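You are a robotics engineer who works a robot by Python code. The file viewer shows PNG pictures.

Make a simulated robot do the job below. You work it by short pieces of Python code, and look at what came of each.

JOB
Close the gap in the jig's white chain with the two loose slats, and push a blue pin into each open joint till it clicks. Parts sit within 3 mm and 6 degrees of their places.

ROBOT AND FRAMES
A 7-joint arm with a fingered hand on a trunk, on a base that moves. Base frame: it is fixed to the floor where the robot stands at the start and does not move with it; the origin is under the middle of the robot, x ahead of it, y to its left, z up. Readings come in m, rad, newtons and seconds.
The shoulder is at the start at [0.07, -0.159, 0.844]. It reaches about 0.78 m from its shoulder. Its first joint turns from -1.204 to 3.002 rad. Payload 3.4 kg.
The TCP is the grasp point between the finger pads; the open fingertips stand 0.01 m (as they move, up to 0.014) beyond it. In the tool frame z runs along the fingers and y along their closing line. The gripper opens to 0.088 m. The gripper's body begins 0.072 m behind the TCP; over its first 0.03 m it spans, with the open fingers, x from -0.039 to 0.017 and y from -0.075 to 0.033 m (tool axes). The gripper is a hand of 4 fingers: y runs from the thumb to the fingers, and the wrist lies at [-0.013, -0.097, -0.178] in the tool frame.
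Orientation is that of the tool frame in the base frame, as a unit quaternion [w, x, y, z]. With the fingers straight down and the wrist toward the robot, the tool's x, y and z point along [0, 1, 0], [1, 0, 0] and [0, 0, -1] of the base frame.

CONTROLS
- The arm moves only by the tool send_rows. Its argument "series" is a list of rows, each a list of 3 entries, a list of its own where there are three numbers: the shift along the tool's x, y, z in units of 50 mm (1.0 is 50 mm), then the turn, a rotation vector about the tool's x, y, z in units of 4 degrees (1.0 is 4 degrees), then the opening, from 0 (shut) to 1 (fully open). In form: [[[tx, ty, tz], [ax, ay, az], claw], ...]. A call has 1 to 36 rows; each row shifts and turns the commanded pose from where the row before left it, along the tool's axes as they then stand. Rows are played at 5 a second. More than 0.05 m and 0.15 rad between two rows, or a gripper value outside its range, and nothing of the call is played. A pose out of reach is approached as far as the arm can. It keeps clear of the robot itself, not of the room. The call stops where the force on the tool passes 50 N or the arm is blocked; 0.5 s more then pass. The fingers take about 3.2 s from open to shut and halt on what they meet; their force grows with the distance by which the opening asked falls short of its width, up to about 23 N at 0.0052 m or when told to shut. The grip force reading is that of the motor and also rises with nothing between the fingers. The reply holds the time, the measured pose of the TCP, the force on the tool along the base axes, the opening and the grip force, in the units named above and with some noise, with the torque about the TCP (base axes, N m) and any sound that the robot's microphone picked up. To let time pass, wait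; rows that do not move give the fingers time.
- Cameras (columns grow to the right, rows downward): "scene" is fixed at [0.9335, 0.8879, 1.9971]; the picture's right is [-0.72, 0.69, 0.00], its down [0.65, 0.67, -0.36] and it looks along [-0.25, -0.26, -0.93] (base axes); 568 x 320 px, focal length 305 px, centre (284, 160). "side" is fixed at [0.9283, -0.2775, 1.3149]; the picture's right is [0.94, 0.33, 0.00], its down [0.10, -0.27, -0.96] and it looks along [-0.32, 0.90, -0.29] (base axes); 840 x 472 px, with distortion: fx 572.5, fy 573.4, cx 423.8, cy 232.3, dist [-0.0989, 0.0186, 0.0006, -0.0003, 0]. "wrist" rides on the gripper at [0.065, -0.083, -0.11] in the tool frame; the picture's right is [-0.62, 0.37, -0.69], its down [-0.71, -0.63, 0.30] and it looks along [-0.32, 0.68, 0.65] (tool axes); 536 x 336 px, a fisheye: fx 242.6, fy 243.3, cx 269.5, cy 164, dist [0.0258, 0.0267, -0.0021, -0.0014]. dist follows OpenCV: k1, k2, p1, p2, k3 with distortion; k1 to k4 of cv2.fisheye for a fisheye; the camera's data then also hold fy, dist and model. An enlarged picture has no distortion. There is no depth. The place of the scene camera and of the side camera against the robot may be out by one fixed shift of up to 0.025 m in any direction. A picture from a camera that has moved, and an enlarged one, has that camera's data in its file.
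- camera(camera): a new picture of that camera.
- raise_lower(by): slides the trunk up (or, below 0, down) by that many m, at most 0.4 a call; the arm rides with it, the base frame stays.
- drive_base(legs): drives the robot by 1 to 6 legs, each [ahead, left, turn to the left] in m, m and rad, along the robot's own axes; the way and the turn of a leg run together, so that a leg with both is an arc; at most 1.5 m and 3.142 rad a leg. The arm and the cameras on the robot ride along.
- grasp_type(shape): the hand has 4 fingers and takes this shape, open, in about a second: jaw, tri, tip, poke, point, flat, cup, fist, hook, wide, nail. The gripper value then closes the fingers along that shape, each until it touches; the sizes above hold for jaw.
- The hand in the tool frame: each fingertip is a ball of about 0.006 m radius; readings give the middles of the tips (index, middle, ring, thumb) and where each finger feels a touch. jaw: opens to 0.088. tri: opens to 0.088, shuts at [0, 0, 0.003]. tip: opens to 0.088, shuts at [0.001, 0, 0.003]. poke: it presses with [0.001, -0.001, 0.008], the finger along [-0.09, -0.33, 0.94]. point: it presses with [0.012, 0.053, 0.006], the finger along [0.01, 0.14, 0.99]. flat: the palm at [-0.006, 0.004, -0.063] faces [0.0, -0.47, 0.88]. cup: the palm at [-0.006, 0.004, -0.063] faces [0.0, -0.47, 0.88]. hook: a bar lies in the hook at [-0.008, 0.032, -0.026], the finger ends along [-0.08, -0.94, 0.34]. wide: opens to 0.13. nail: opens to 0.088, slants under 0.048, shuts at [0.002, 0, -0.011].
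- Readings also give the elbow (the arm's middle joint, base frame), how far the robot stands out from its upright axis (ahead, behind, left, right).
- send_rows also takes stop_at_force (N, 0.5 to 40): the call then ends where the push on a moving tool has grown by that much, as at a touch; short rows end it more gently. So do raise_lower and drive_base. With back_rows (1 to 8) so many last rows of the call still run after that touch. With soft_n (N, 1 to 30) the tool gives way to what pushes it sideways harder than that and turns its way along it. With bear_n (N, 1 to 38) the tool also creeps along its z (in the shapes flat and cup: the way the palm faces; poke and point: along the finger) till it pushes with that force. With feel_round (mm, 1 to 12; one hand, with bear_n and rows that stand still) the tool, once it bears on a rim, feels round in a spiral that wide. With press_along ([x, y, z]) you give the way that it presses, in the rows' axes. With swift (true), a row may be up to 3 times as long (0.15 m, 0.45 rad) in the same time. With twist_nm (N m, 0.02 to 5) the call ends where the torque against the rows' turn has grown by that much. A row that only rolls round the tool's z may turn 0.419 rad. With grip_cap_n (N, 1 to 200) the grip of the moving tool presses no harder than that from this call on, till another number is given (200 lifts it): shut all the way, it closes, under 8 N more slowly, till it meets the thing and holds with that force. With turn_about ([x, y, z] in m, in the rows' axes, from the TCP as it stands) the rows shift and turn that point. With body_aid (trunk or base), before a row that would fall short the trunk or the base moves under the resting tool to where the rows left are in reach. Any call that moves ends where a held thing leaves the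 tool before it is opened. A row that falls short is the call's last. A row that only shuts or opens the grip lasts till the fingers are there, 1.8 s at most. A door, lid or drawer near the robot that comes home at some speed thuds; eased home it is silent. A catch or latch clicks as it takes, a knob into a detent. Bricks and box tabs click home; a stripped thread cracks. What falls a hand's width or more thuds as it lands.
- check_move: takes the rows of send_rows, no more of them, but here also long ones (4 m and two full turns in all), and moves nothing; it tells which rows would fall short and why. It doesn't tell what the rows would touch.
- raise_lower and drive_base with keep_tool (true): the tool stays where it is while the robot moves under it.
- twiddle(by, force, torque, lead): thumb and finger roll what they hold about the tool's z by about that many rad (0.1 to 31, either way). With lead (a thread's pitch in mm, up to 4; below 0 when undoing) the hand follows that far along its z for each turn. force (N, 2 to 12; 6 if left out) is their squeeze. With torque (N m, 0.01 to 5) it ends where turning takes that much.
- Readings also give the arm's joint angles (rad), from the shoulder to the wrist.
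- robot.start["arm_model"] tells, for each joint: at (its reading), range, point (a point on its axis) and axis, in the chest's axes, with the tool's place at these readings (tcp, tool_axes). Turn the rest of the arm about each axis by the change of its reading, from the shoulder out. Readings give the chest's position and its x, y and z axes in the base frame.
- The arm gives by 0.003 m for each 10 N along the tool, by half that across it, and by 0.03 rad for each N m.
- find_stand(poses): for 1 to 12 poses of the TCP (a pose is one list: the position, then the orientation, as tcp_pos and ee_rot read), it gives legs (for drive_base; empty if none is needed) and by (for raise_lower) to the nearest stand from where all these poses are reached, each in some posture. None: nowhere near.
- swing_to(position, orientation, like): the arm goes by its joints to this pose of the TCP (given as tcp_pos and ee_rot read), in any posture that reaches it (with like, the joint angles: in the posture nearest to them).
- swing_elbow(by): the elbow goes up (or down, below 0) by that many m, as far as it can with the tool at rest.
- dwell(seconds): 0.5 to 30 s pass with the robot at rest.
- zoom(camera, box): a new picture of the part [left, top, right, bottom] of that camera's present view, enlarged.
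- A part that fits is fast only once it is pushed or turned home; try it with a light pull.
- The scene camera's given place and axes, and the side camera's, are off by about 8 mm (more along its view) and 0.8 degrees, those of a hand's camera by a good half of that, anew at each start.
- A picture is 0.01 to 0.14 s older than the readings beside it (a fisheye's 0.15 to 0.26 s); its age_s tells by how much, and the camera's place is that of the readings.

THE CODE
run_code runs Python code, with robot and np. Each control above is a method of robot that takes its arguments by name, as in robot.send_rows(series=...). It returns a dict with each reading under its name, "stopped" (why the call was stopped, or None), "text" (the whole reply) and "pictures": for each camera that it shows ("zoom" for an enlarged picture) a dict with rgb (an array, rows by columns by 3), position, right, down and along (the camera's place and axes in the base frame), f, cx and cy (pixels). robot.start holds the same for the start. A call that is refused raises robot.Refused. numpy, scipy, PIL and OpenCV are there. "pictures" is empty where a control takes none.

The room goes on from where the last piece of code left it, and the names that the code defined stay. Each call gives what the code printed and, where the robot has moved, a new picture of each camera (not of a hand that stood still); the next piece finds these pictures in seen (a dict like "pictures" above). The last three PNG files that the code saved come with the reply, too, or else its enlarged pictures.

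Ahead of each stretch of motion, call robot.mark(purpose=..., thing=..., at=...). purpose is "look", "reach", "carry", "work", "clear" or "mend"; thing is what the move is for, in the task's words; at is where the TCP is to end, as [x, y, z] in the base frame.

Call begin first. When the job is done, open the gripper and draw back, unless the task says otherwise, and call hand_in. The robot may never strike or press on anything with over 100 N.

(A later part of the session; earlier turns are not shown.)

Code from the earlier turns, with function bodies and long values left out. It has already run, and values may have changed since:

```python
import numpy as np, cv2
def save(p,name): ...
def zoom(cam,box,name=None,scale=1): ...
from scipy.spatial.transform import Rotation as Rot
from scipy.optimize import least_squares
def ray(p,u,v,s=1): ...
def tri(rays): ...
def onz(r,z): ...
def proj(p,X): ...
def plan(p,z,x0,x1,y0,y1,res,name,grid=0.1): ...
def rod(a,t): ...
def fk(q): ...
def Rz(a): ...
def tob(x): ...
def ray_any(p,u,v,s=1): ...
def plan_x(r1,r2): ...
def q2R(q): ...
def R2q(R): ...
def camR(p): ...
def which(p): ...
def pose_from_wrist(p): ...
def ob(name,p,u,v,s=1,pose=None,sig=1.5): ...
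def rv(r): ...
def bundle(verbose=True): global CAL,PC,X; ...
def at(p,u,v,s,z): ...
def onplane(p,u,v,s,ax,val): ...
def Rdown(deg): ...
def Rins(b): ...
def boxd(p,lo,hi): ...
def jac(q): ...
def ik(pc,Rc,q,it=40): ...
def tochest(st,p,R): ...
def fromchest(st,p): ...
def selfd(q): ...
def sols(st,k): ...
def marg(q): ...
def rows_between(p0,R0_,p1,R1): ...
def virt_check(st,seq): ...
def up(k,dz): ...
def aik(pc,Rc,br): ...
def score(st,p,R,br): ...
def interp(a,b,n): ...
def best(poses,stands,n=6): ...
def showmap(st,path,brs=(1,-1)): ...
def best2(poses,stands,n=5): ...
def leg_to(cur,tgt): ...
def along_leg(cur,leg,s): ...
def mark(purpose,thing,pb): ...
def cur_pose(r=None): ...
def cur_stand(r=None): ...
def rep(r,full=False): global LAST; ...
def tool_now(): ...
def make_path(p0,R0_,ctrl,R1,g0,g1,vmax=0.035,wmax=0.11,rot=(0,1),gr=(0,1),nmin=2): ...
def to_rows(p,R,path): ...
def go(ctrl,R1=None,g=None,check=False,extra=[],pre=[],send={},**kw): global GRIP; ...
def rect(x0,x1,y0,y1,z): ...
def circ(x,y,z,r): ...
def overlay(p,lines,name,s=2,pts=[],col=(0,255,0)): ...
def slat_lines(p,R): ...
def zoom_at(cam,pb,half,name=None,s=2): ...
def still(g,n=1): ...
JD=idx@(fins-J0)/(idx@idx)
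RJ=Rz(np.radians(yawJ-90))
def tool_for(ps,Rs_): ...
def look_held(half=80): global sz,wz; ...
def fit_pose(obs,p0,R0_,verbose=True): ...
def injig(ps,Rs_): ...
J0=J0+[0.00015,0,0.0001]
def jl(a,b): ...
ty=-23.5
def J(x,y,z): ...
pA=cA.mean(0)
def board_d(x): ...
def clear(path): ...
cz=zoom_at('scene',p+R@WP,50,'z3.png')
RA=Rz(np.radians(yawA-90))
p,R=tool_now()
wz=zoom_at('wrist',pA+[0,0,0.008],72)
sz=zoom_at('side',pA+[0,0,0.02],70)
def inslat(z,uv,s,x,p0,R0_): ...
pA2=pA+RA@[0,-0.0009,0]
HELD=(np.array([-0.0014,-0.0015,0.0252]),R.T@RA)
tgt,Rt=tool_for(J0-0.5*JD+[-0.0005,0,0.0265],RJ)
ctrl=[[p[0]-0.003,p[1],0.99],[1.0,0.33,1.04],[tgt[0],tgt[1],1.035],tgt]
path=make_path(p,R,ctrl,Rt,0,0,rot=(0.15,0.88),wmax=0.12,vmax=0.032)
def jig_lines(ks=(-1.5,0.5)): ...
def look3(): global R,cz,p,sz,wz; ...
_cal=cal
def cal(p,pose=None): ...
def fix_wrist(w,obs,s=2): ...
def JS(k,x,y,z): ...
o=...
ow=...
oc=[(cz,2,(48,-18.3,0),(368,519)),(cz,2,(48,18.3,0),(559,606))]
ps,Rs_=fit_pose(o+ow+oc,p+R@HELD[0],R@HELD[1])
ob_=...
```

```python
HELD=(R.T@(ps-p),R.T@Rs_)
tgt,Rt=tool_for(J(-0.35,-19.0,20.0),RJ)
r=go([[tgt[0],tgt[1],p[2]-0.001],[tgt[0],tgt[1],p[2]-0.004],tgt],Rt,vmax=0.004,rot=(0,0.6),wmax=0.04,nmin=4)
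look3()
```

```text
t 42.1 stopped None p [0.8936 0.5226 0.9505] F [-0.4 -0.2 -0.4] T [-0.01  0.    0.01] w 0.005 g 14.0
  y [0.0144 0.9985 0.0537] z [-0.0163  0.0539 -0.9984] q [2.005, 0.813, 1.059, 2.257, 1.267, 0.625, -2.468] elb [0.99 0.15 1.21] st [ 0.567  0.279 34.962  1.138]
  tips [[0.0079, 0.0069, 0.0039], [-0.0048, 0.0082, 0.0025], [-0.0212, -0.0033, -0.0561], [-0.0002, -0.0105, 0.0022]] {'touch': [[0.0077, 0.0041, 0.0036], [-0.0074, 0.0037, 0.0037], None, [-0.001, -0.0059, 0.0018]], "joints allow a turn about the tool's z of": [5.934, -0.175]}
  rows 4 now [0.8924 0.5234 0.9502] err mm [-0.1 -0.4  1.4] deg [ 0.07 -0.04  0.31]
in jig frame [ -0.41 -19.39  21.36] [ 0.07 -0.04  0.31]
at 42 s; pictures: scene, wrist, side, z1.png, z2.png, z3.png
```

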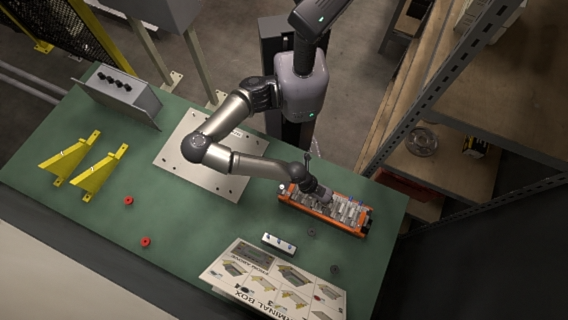

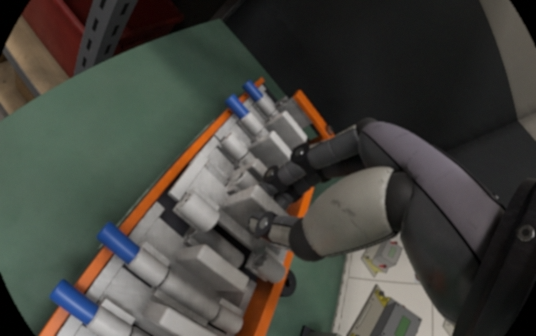

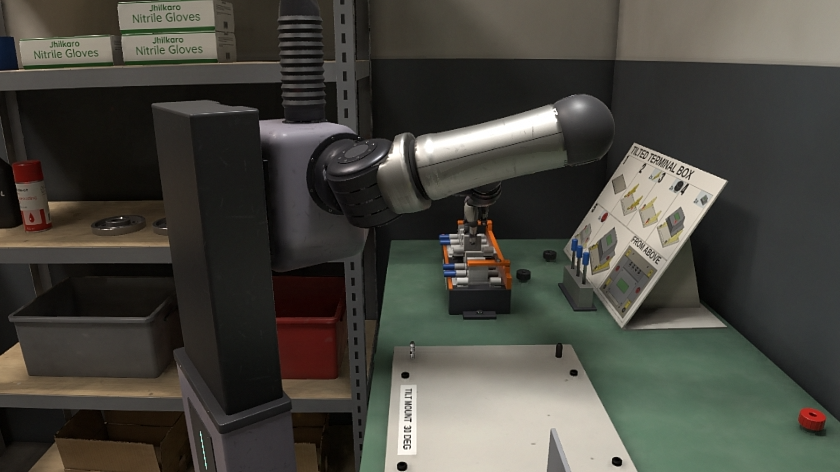

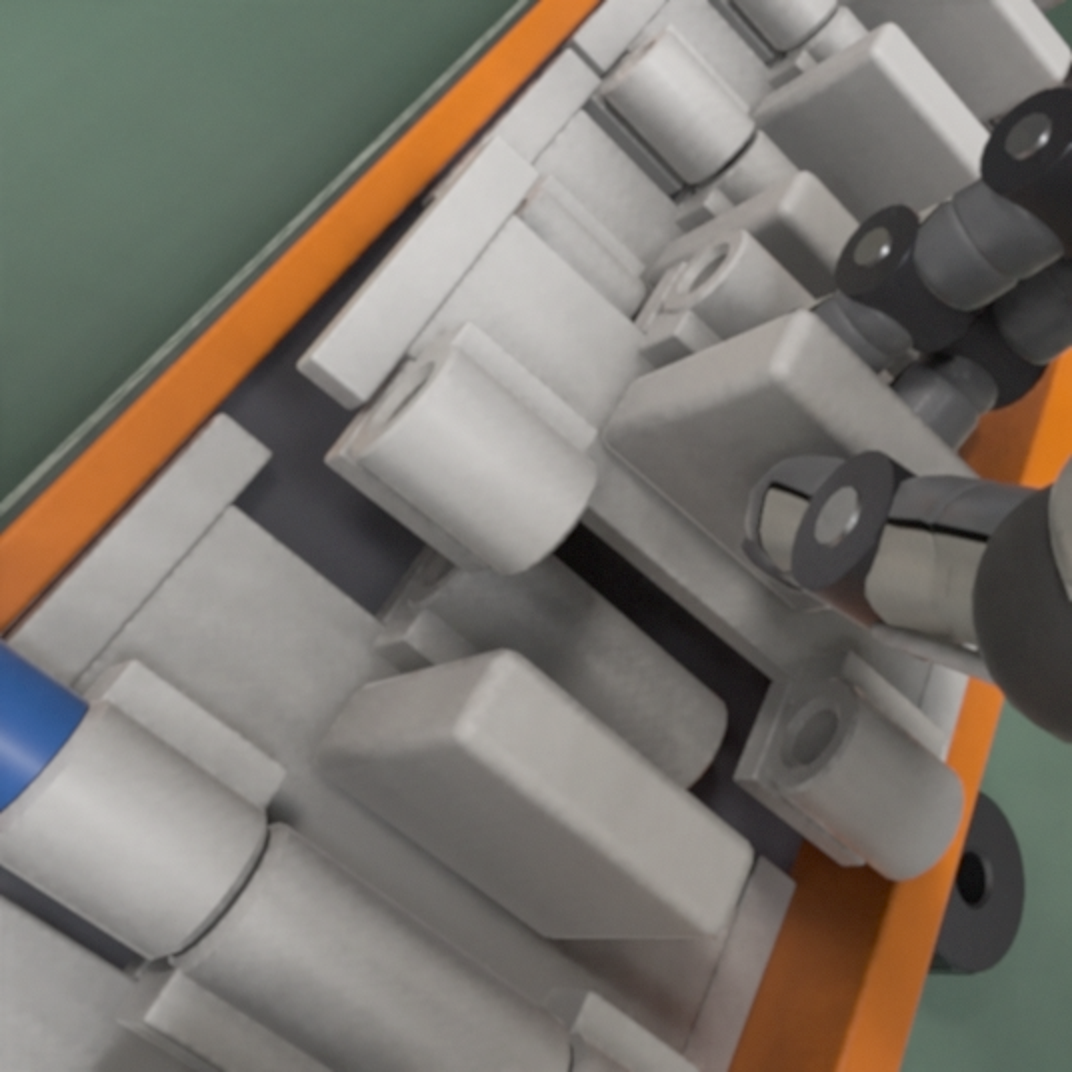

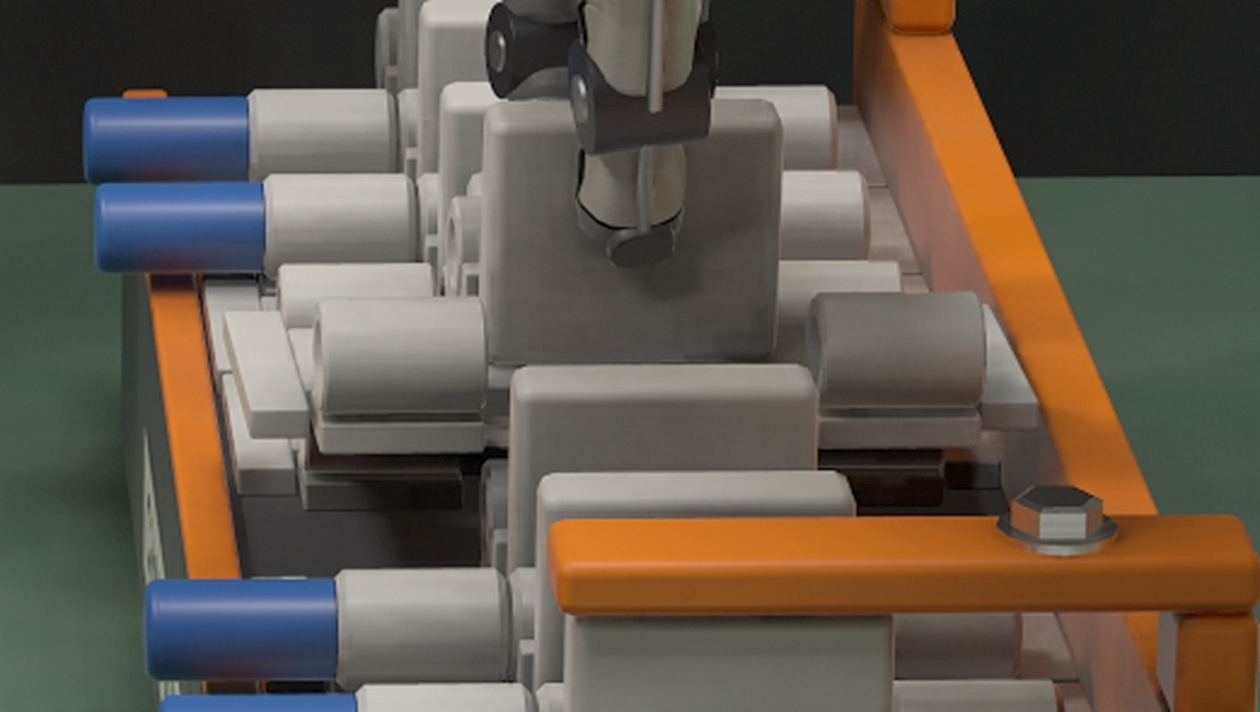

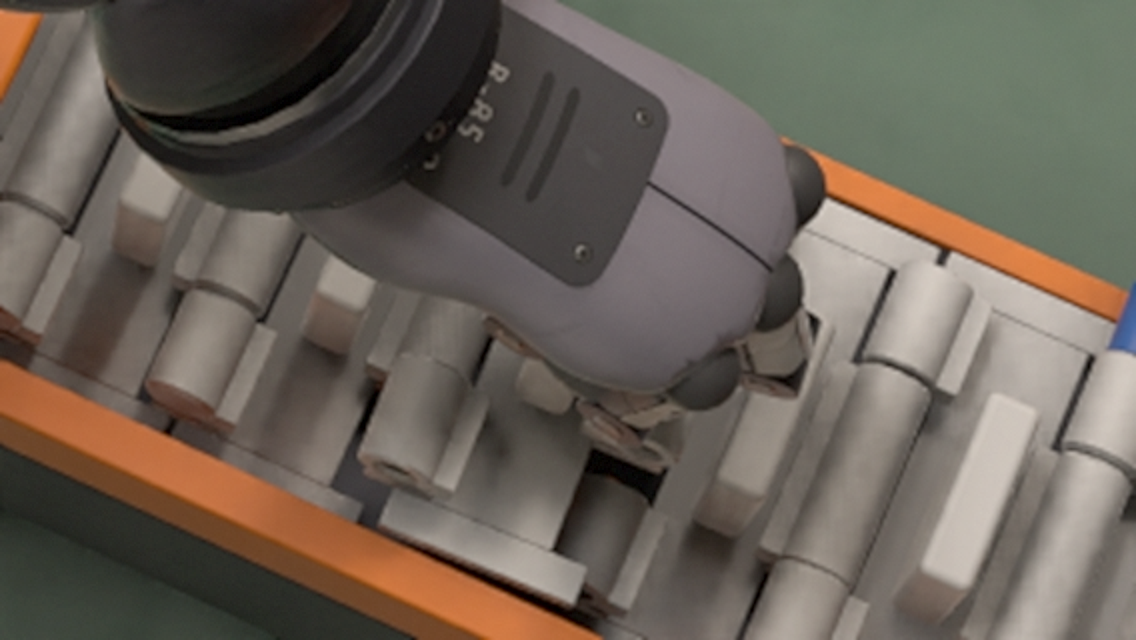

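```python
fix_wrist(wz,[(JS(-1.5,-48,18.3,0),(222,412)),(JS(-1.5,-41,18.3,0),(273,454)),(JS(-1.5,41,18.3,0),(760,855)),(JS(-1.5,48,18.3,0),(795,882)),(JS(1.5,-48,-18.3,0),(573,36))])
o=[(sz,1.5,(-48,18.3,0),(224,313)),(sz,1.5,(-48,-18.3,0),(250,407)),(sz,1.5,(48,-18.3,0),(1037,399)),(sz,1.5,(48,-18.3,-4),(1036,429)),
(sz,1.5,(-40,ty,-4),(319,455)),(sz,1.5,(-20,ty,-4),(483,453)),(sz,1.5,(40,ty,-4),(978,446))]
ow=[(wz,2,(-48,-18.3,0),(310,354)),(wz,2,(-48,-18.3,-4),(296,367)),(wz,2,(-48,18.3,0),(498,136)),(wz,2,(-41,18.3,0),(540,175)),(wz,2,(-40,ty,-4),(324,459)),(wz,2,(-20,ty,-4),(468,573)),(wz,2,(20,ty,-4),(733,777)),(wz,2,(40,ty,-4),(845,868))]
oc=[(cz,2,(48,-18.3,0),(379,524)),(cz,2,(48,18.3,0),(574,604))]
ps,Rs_=fit_pose(o+ow+oc,p+R@HELD[0],R@HELD[1]);injig(ps,Rs_)
```

```text
wrist fix mm [0.83 0.61 0.69] [-0.11 -0.13  0.04] [0.3, -0.3, -0.6, -1.2, 1.1, -0.7, 1.0, 0.9, -1.7, 1.8]
[[2.2, -0.5], [1.0, 1.5], [2.7, -0.8], [2.5, 0.3], [1.3, -1.9], [2.5, -2.1], [1.8, -1.7], [-1.9, 1.0], [-5.1, -1.0], [-1.5, -2.4], [-0.7, -0.7], [-2.1, -3.9], [3.0, -0.4], [-4.4, -1.3], [-4.3, -4.0], [-3.7, 0.3], [-3.6, 3.9]]
in jig frame [ -0.62 -18.96  21.38] [-0.09  0.19  1.68]
at 42 s; pictures: none, as the robot has not moved
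```

```python
HELD=(R.T@(ps-p),R.T@Rs_)
tgt,Rt=tool_for(J(0.15,-19.0,-0.4),RJ)
r=go([[tgt[0],tgt[1],p[2]-0.0025],[tgt[0],tgt[1],p[2]-0.005],tgt],Rt,vmax=0.0035,rot=(0,0.16),wmax=0.02,send=dict(stop_at_force=3.5))
look3()
```

```text
t 43.8 stopped stopped in row 6: the force on the tool changed by as much as was asked; the commanded pose now lies on the row's line, as far along as the tool got p [0.8944 0.521  0.9446] F [-0.1  0.7  0. ] T [-0.01  0.    0.03] w 0.0056 g 13.6
  y [0.0427 0.9975 0.0571] z [-0.0128  0.0577 -0.9983] q [1.991, 0.815, 1.052, 2.269, 1.192, 0.634, -2.391] elb [0.99 0.15 1.21] st [ 0.567  0.279 34.962  1.138]
  tips [[0.0068, 0.0076, 0.0019], [-0.0055, 0.0071, 0.0021], [-0.0212, -0.0033, -0.0561], [0.001, -0.0108, 0.0027]] {'touch': [[0.0066, 0.0034, 0.0028], [-0.0063, 0.0035, 0.003], None, [0.0014, -0.0069, 0.0024]], "joints allow a turn about the tool's z of": [5.76, -0.175], 'stopped in row 6': "the force on the tool changed by as much as was asked; the commanded pose now lies on the row's line, as far along as the tool got"}
  rows 9 now [0.8944 0.5218 0.9434] err mm [ 1.2 -1.5 15. ] deg [ 0.03 -0.02 -0.07]
in jig frame [  1.4  -20.5   14.61] [ 0.03 -0.02 -0.07]
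at 44 s; pictures: scene, wrist, side, z1.png, z2.png, z3.png
```

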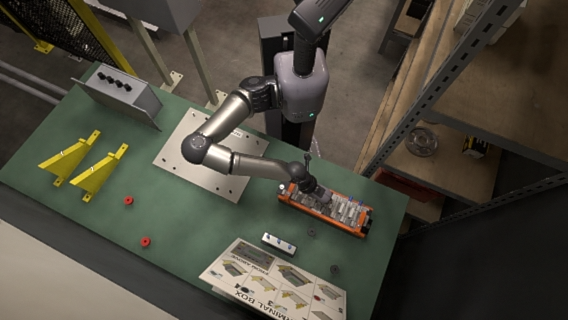

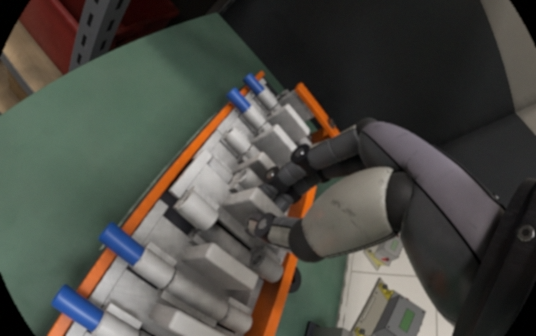

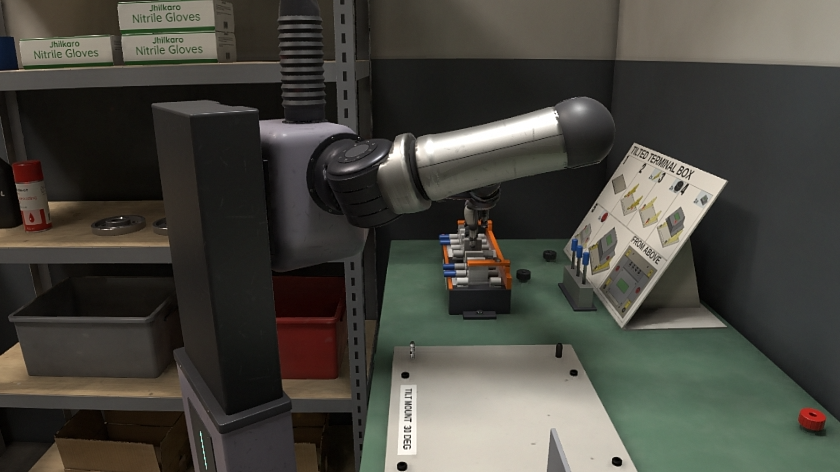

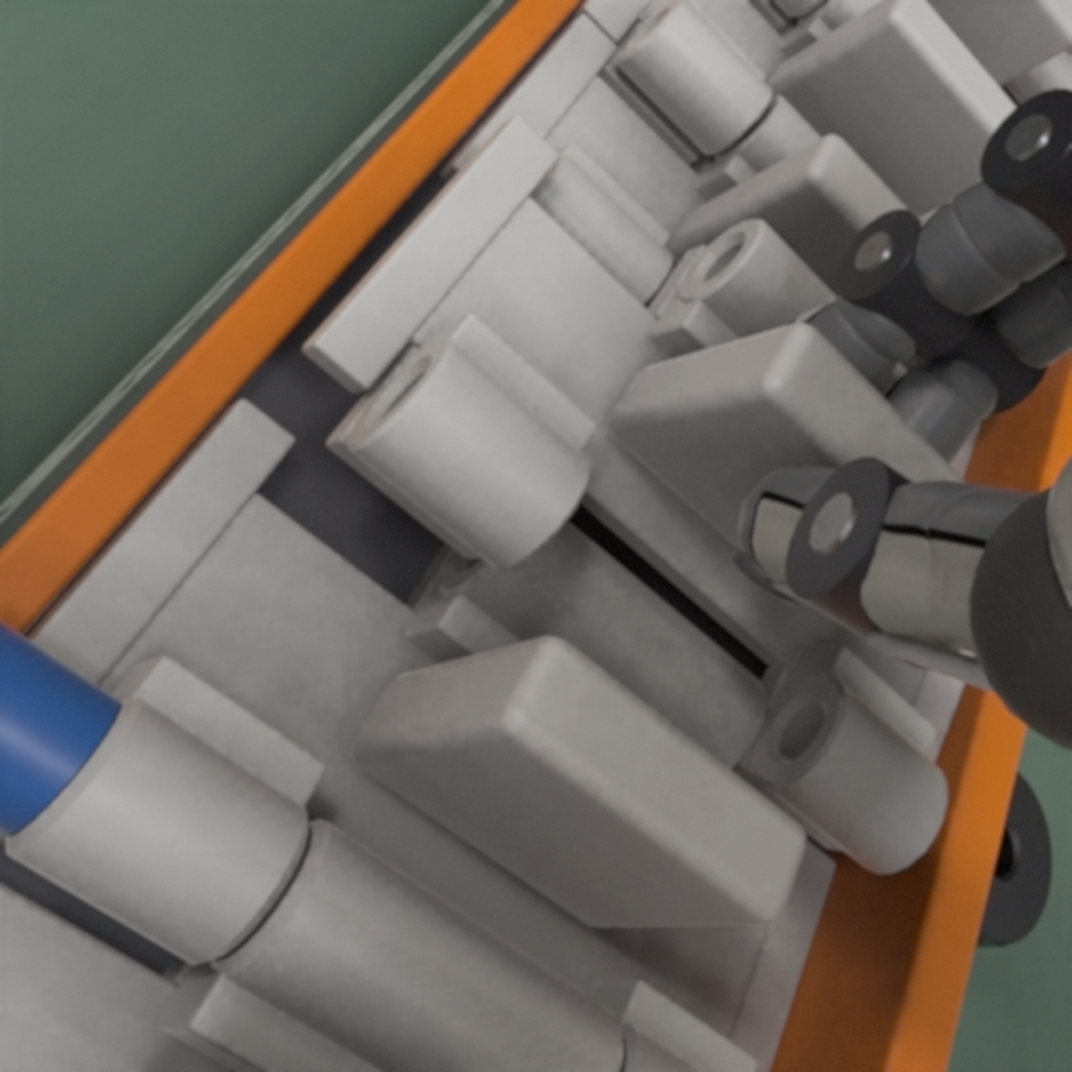

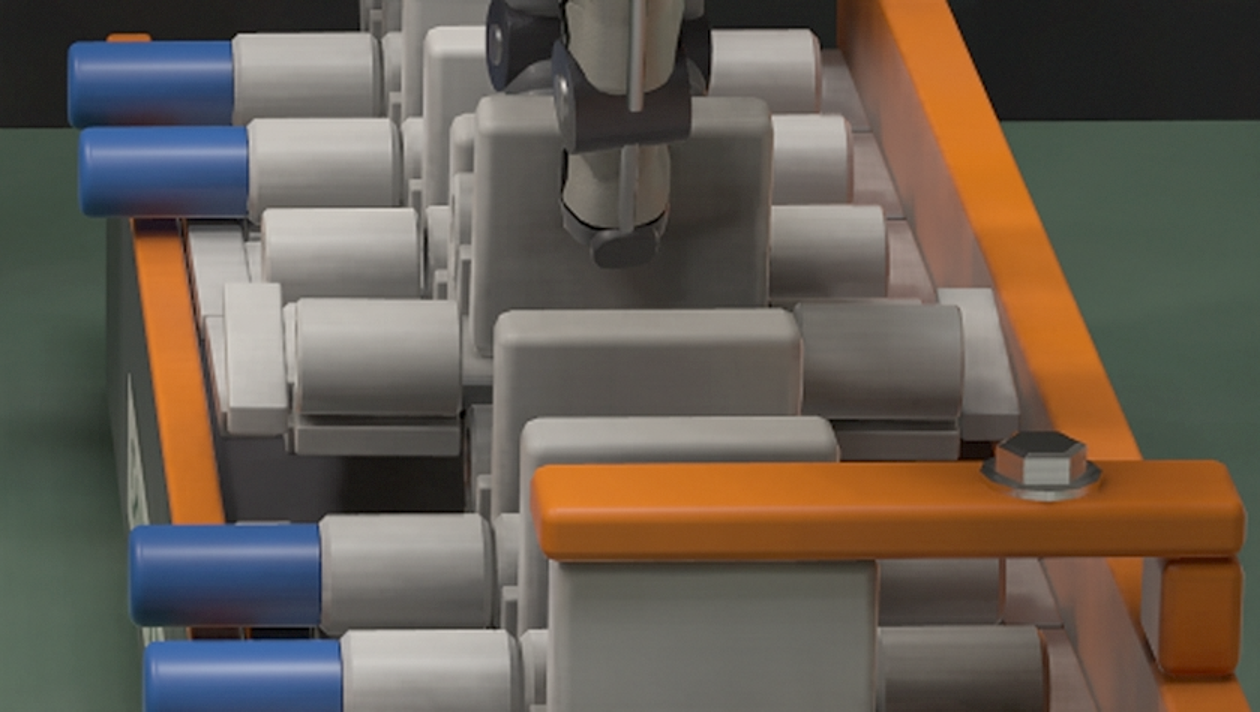

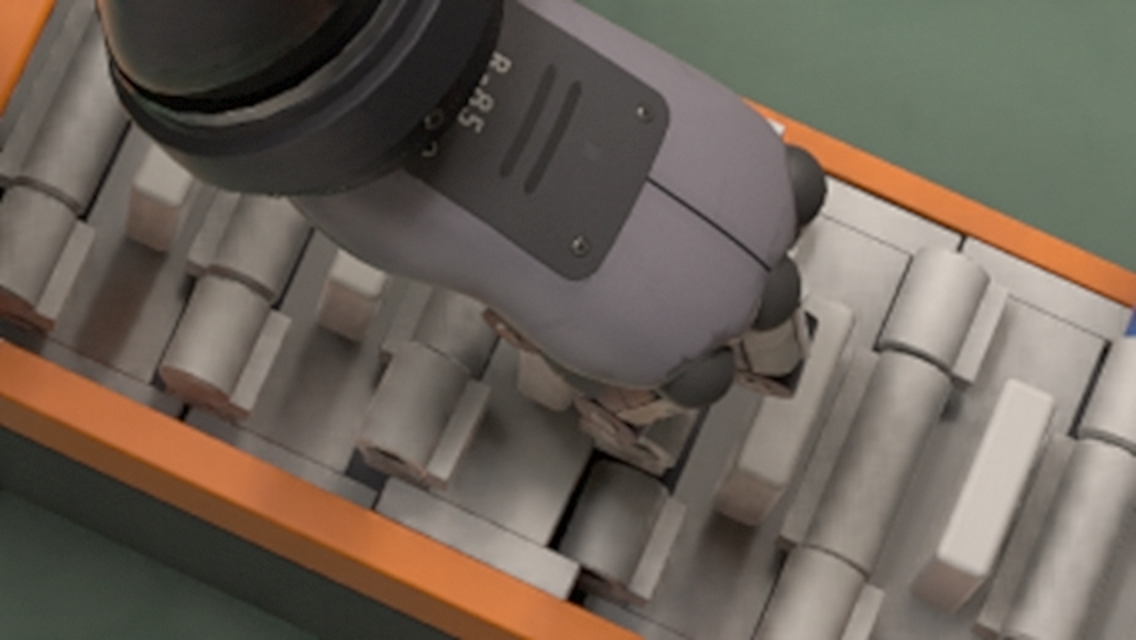

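```python
fix_wrist(wz,[(JS(-1.5,-48,18.3,0),(242,396)),(JS(-1.5,-41,18.3,0),(296,439)),(JS(-1.5,48,18.3,0),(838,862)),(JS(1.5,-48,-18.3,0),(586,5))])
o=[(sz,1.5,(-48,18.3,0),(224,284)),(sz,1.5,(-48,-18.3,0),(229,406)),(sz,1.5,(48,-18.3,0),(1020,414)),(sz,1.5,(48,18.3,0),(994,290)),
(sz,1.5,(-40,ty,-4),(296,454)),(sz,1.5,(-20,ty,-4),(460,456)),(sz,1.5,(40,ty,-4),(959,459))]
ow=[(wz,2,(-48,-18.3,0),(314,339)),(wz,2,(-48,-18.3,-4),(301,349)),(wz,2,(-48,18.3,0),(517,116)),(wz,2,(-41,18.3,0),(559,156)),(wz,2,(-40,ty,-4),(325,442)),(wz,2,(-20,ty,-4),(466,560))]
oc=[(cz,2,(48,-18.3,0),(374,510)),(cz,2,(48,18.3,0),(567,600))]
ps,Rs_=fit_pose(o+ow+oc,p+R@HELD[0],R@HELD[1]);injig(ps,Rs_)
for m in [(-19.4,23.5,-4),(19.4,23.5,-4),(-41,18.3,-4),(41,18.3,-4),(48,18.3,-4),(48,-18.3,-4),(-20,-19,-4),(20,-19,-4),(-30,10,-4),(30,10,-4)]:
    print(m,(RJ.T@(ps+Rs_@np.array(m)/1000-J0)*1000).round(1))
```

```text
wrist fix mm [-0.27  1.36 -0.07] [-0.08 -0.02  0.03] [1.3, 0.3, 0.2, -1.3, 0.3, 0.9, -2.4, 0.0]
[[-2.9, -0.5], [1.7, -0.3], [2.6, -1.3], [-3.6, 0.2], [1.5, 0.3], [2.9, -0.2], [0.4, 1.2], [-1.7, 0.1], [-3.8, -1.4], [0.1, -0.1], [0.1, 2.0], [-0.8, -4.6], [3.1, -2.1], [-1.5, 1.6], [-3.2, 0.1]]
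in jig frame [ -0.04 -19.18  15.18] [ 5.1   0.48 -1.19]
(-19.4, 23.5, -4) [-19.    5.   13.5]
(19.4, 23.5, -4) [19.8  4.2 13.1]
(-41, 18.3, -4) [-40.7   0.2  13.2]
(41, 18.3, -4) [41.3 -1.4 12.4]
(48, 18.3, -4) [48.3 -1.6 12.4]
(48, -18.3, -4) [ 47.5 -38.    9.1]
(-20, -19, -4) [-20.5 -37.3   9.7]
(20, -19, -4) [ 19.5 -38.2   9.3]
(-30, 10, -4) [-29.9  -8.3  12.4]
(30, 10, -4) [30.1 -9.5 11.8]
at 44 s; pictures: none, as the robot has not moved
```

```python
w1=zoom_at('wrist',J(-24,0,12),30);overlay(w1,[],'z1.png')
c1=zoom_at('scene',J(30,0,12),20);overlay(c1,[],'z2.png',2)
s1=zoom_at('side',J(-30,0,12),18);overlay(s1,[],'z3.png',1.5)
```

```text
at 44 s; pictures: z1.png, z2.png, z3.png
```

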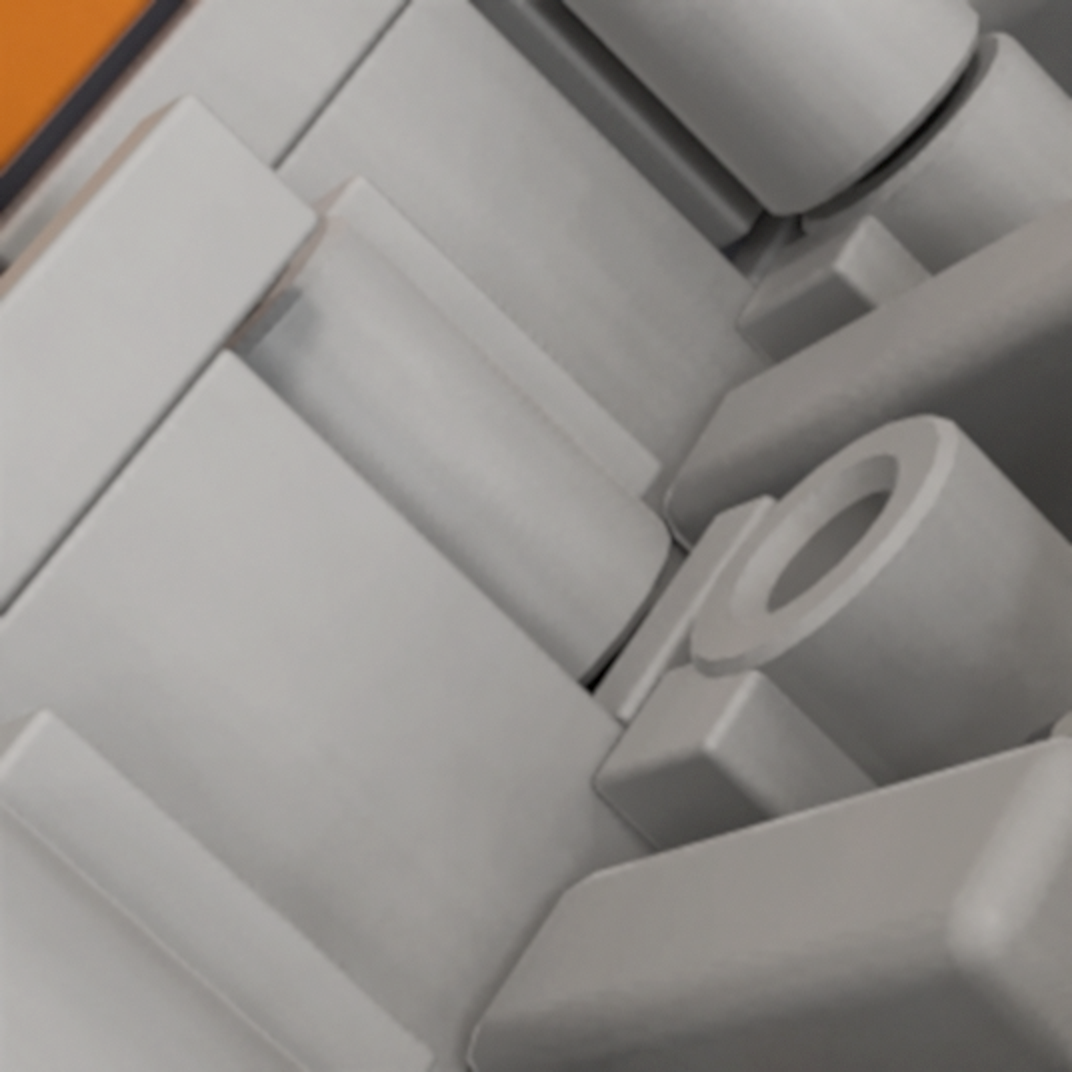

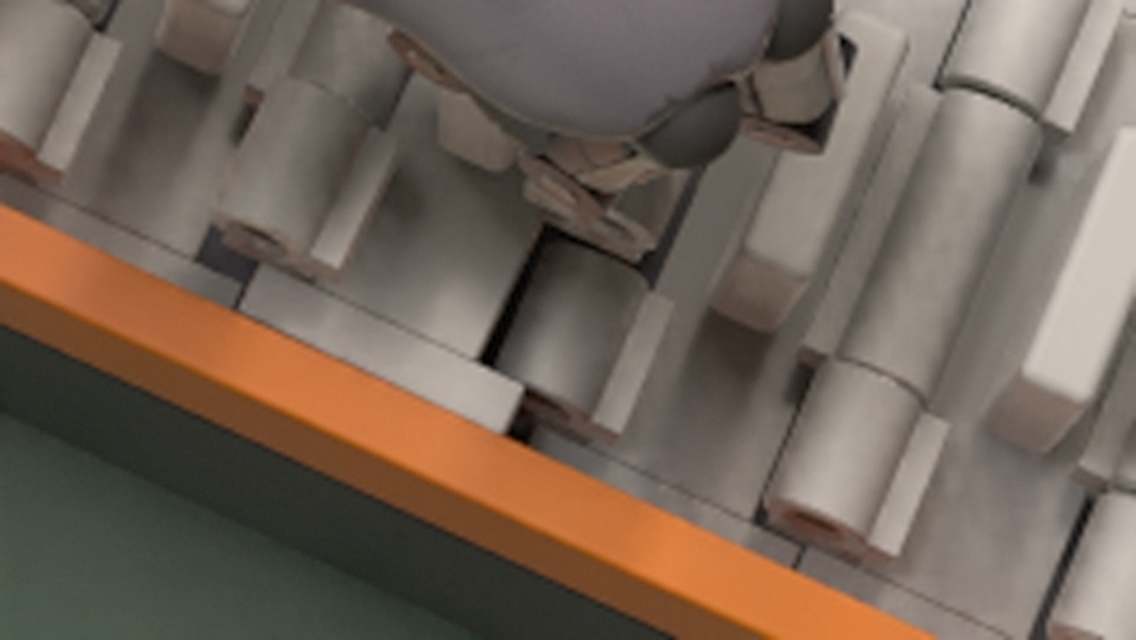

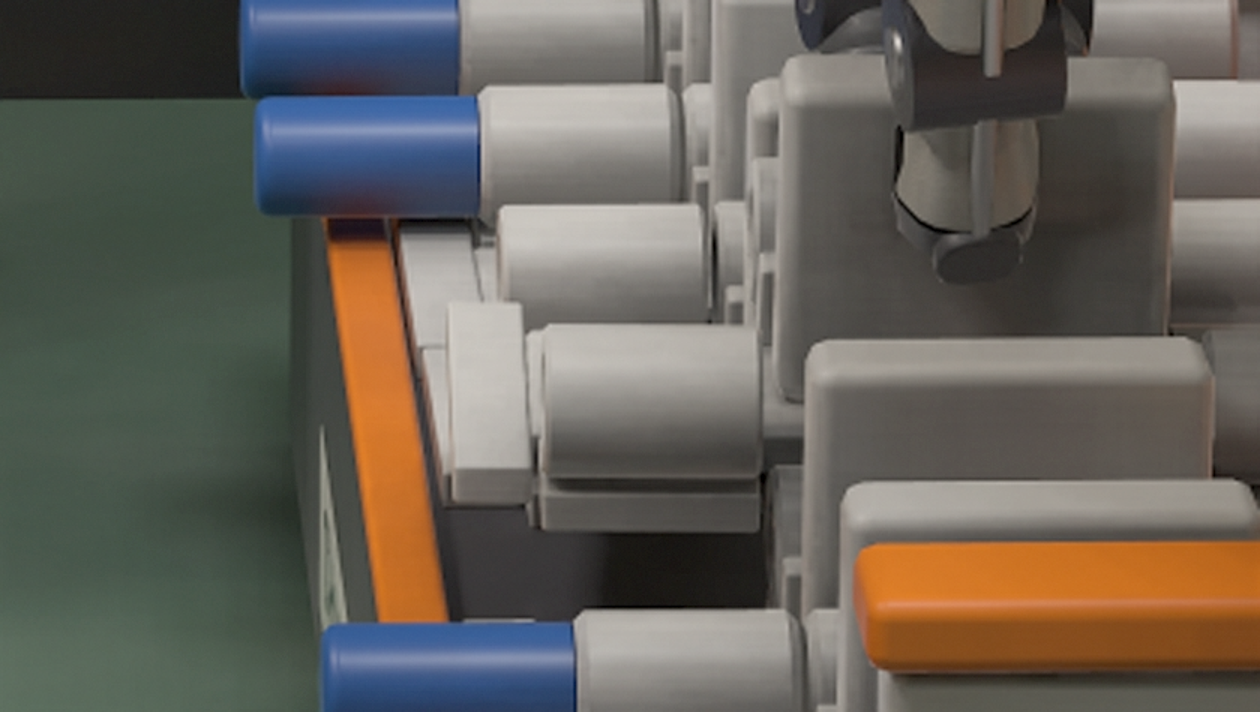

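```python
HELD=(R.T@(ps-p),R.T@Rs_)
tgt,Rt=tool_for(J(0.1,-18.9,7.0),RJ@rv(np.radians([1.0,0.1,-0.3])))
r=go([tgt],Rt,vmax=0.0025,wmax=0.03,send=dict(stop_at_force=3.5))
look3()
```

```text
t 45.5 stopped None p [0.8941 0.5233 0.9369] F [-0.9 -0.  -0.8] T [-0.    0.02 -0.02] w 0.0048 g 14.0
  y [ 0.0324  0.9994 -0.0155] z [-0.0051 -0.0153 -0.9999] q [2.0, 0.749, 1.04, 2.224, 1.274, 0.665, -2.44] elb [0.99 0.17 1.22] st [ 0.567  0.279 34.962  1.138]
  tips [[0.007, 0.0074, 0.004], [-0.0062, 0.0072, 0.0024], [-0.0212, -0.0033, -0.0561], [0.0006, -0.01, 0.0023]] {'touch': [[0.0078, 0.0024, 0.0037], [-0.0057, 0.0025, 0.0026], None, [0.001, -0.007, 0.0018]], "joints allow a turn about the tool's z of": [6.283, -0.175]}
  rows 6 now [0.8924 0.5235 0.9363] err mm [-2.  -0.3  1. ] deg [-0.03 -0.01 -0.19]
in jig frame [ -1.88 -19.26   8.01] [ 0.97  0.09 -0.49]
at 46 s; pictures: scene, wrist, side, z1.png, z2.png, z3.png
```

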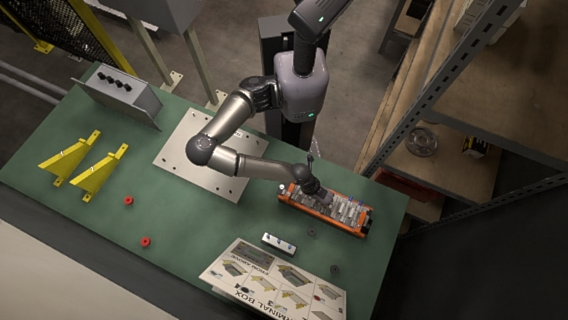

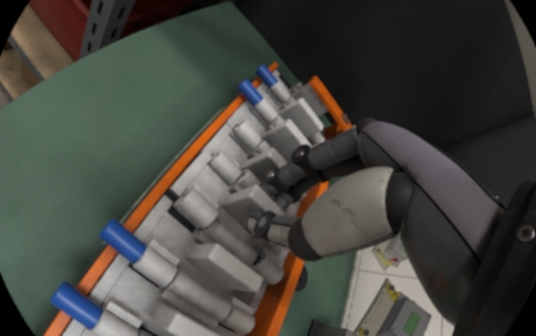

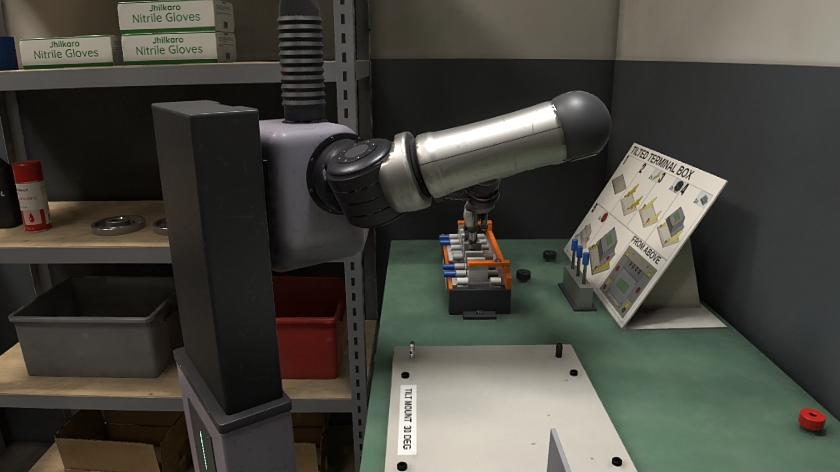

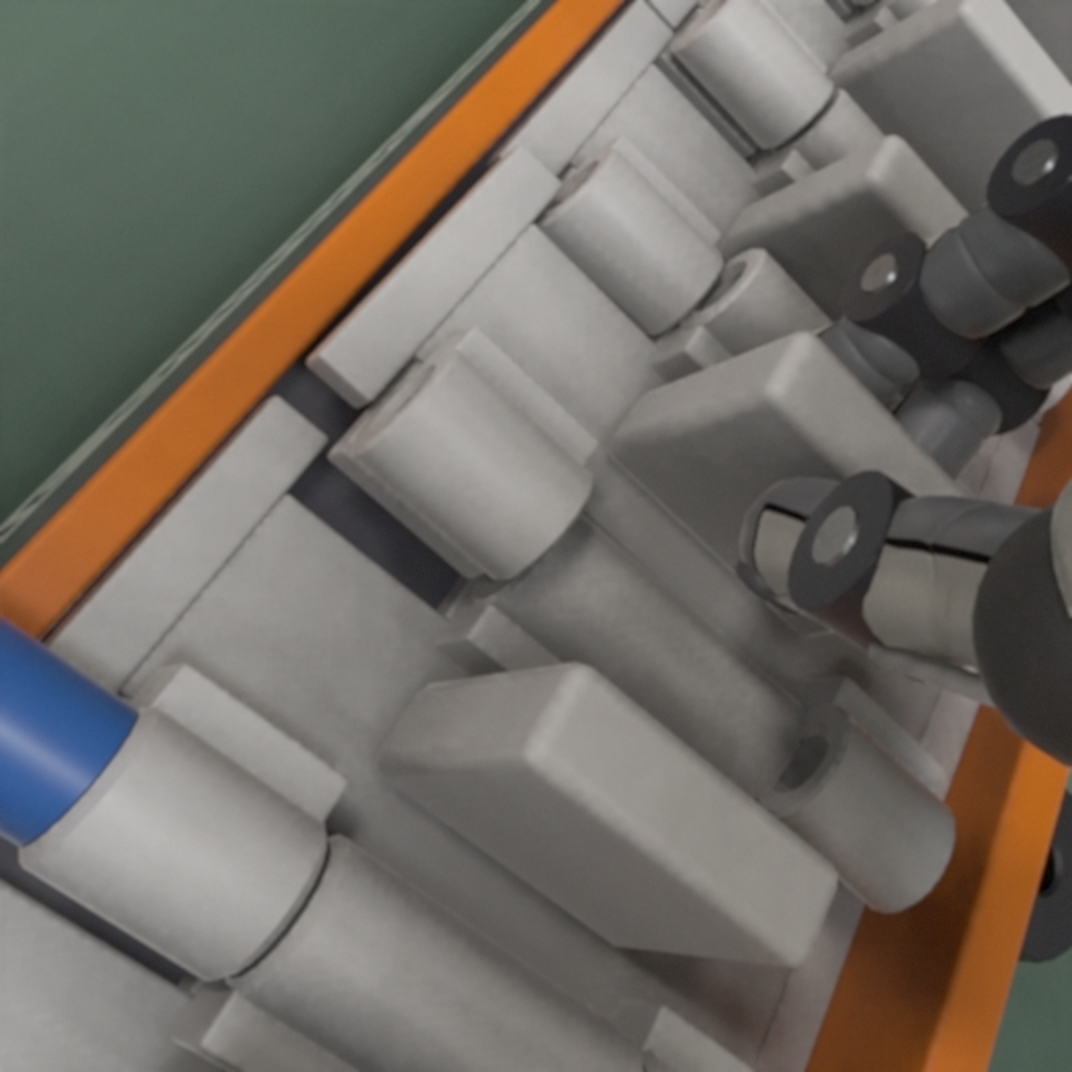

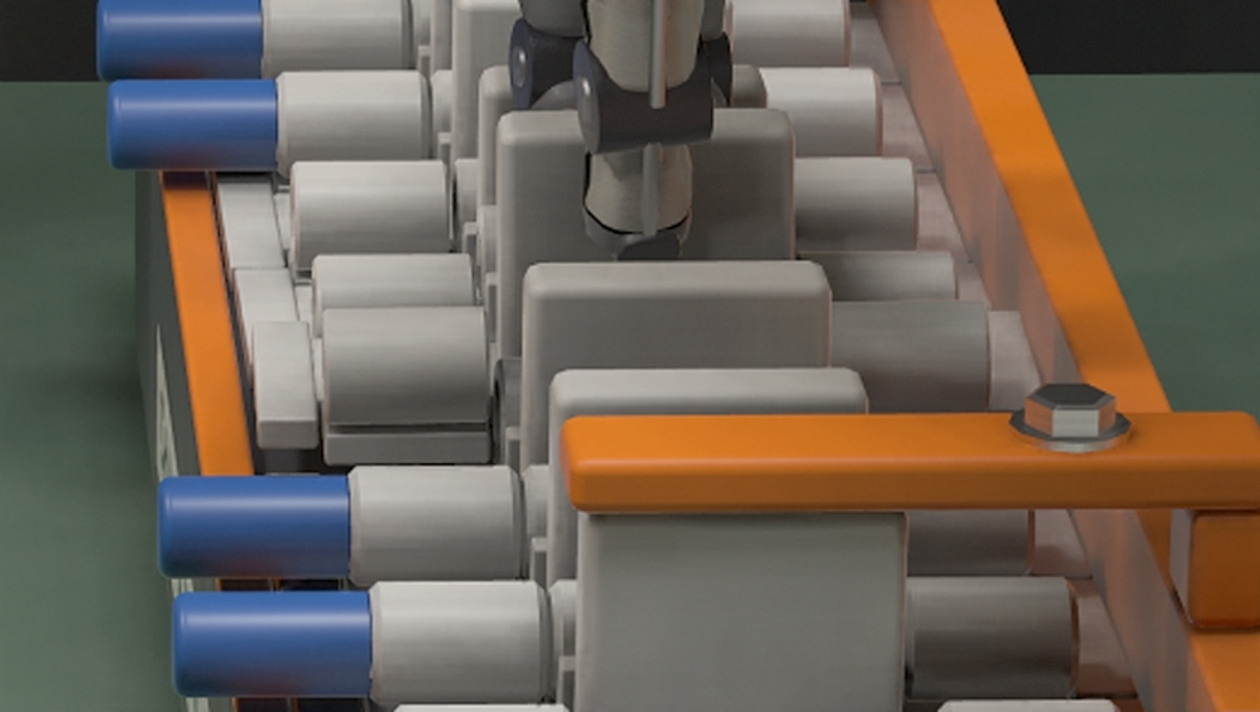

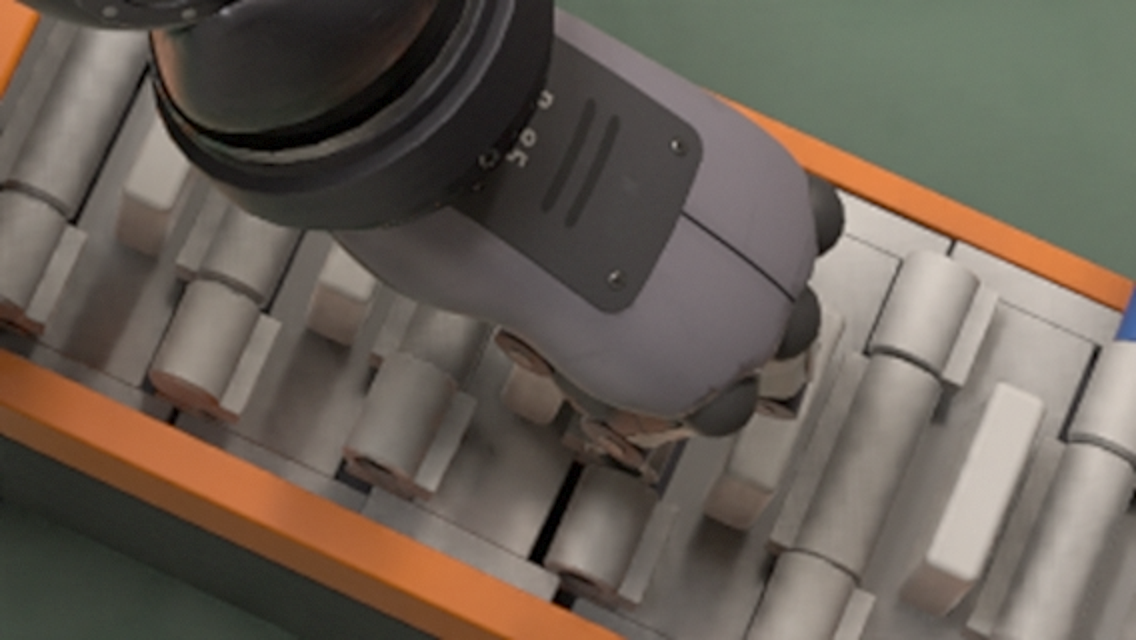

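```python
fix_wrist(wz,[(JS(-1.5,-48,18.3,0),(276,393)),(JS(-1.5,-41,18.3,0),(330,438))])
o=[(sz,1.5,(-48,18.3,0),(252,323)),(sz,1.5,(-48,-18.3,0),(259,419)),(sz,1.5,(48,18.3,0),(1020,312)),
(sz,1.5,(-40,ty,-4),(325,465)),(sz,1.5,(-20,ty,-4),(489,463))]
ow=[(wz,2,(-48,-18.3,0),(318,350)),(wz,2,(-48,-18.3,-4),(304,362)),(wz,2,(-48,18.3,0),(520,144)),(wz,2,(-41,18.3,0),(562,183)),(wz,2,(-40,ty,-4),(328,457)),(wz,2,(-20,ty,-4),(468,579))]
oc=[(cz,2,(41,-18.3,0),(374,485)),(cz,2,(41,18.3,0),(560,575))]
ps,Rs_=fit_pose(o+ow+oc,p+R@HELD[0],R@HELD[1]);injig(ps,Rs_)
e=RJ.T@(ps-J0)*1000
assert abs(e[0])<0.9 and abs(e[1]+19)<1.6
HELD=(R.T@(ps-p),R.T@Rs_)
tgt,Rt=tool_for(J(0.2,-18.7,-0.5),RJ)
r=go([[tgt[0],tgt[1],p[2]-0.003],tgt],Rt,vmax=0.0025,wmax=0.03,rot=(0,0.5),send=dict(stop_at_force=3.5))
look3()
```

```text
wrist fix mm [1.32 0.98 0.34] [ 0.01 -0.01 -0.  ] [0.7, 0.8, -0.5, -0.7]
[[0.8, -0.8], [-1.4, 0.6], [0.3, 0.0], [-0.4, -0.8], [0.7, -0.9], [-0.9, 3.1], [-1.9, 1.0], [0.7, -0.2], [-0.4, 2.5], [-0.8, -5.8], [0.8, -4.6], [-0.5, 0.3], [0.5, 5.5]]
in jig frame [  0.16 -18.93   6.59] [-0.41 -1.16 -2.18]
t 47.2 stopped None p [0.8942 0.5245 0.9299] F [-0.  -0.4 -0.3] T [ 0.01 -0.   -0.01] w 0.0049 g 14.2
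  y [-0.0104  0.9999 -0.0074] z [-0.0257 -0.0077 -0.9996] q [1.983, 0.756, 1.026, 2.203, 1.318, 0.616, -2.529] elb [0.99 0.16 1.21] st [ 0.567  0.279 34.962  1.138]
  tips [[0.007, 0.0074, 0.004], [-0.0065, 0.0072, 0.0033], [-0.0212, -0.0033, -0.0561], [0.0006, -0.01, 0.0023]] {'touch': [[0.0071, 0.0043, 0.0046], [-0.0068, 0.0028, 0.0027], None, [-0.0001, -0.0058, 0.0014]], "joints allow a turn about the tool's z of": [5.934, -0.175]}
  rows 6 now [0.8926 0.5243 0.9287] err mm [-0.3  0.8 -0.5] deg [-0.    0.04  0.32]
in jig frame [ -0.16 -17.88  -1.01] [-0.    0.04  0.32]
at 47 s; pictures: scene, wrist, side, z1.png, z2.png, z3.png
```

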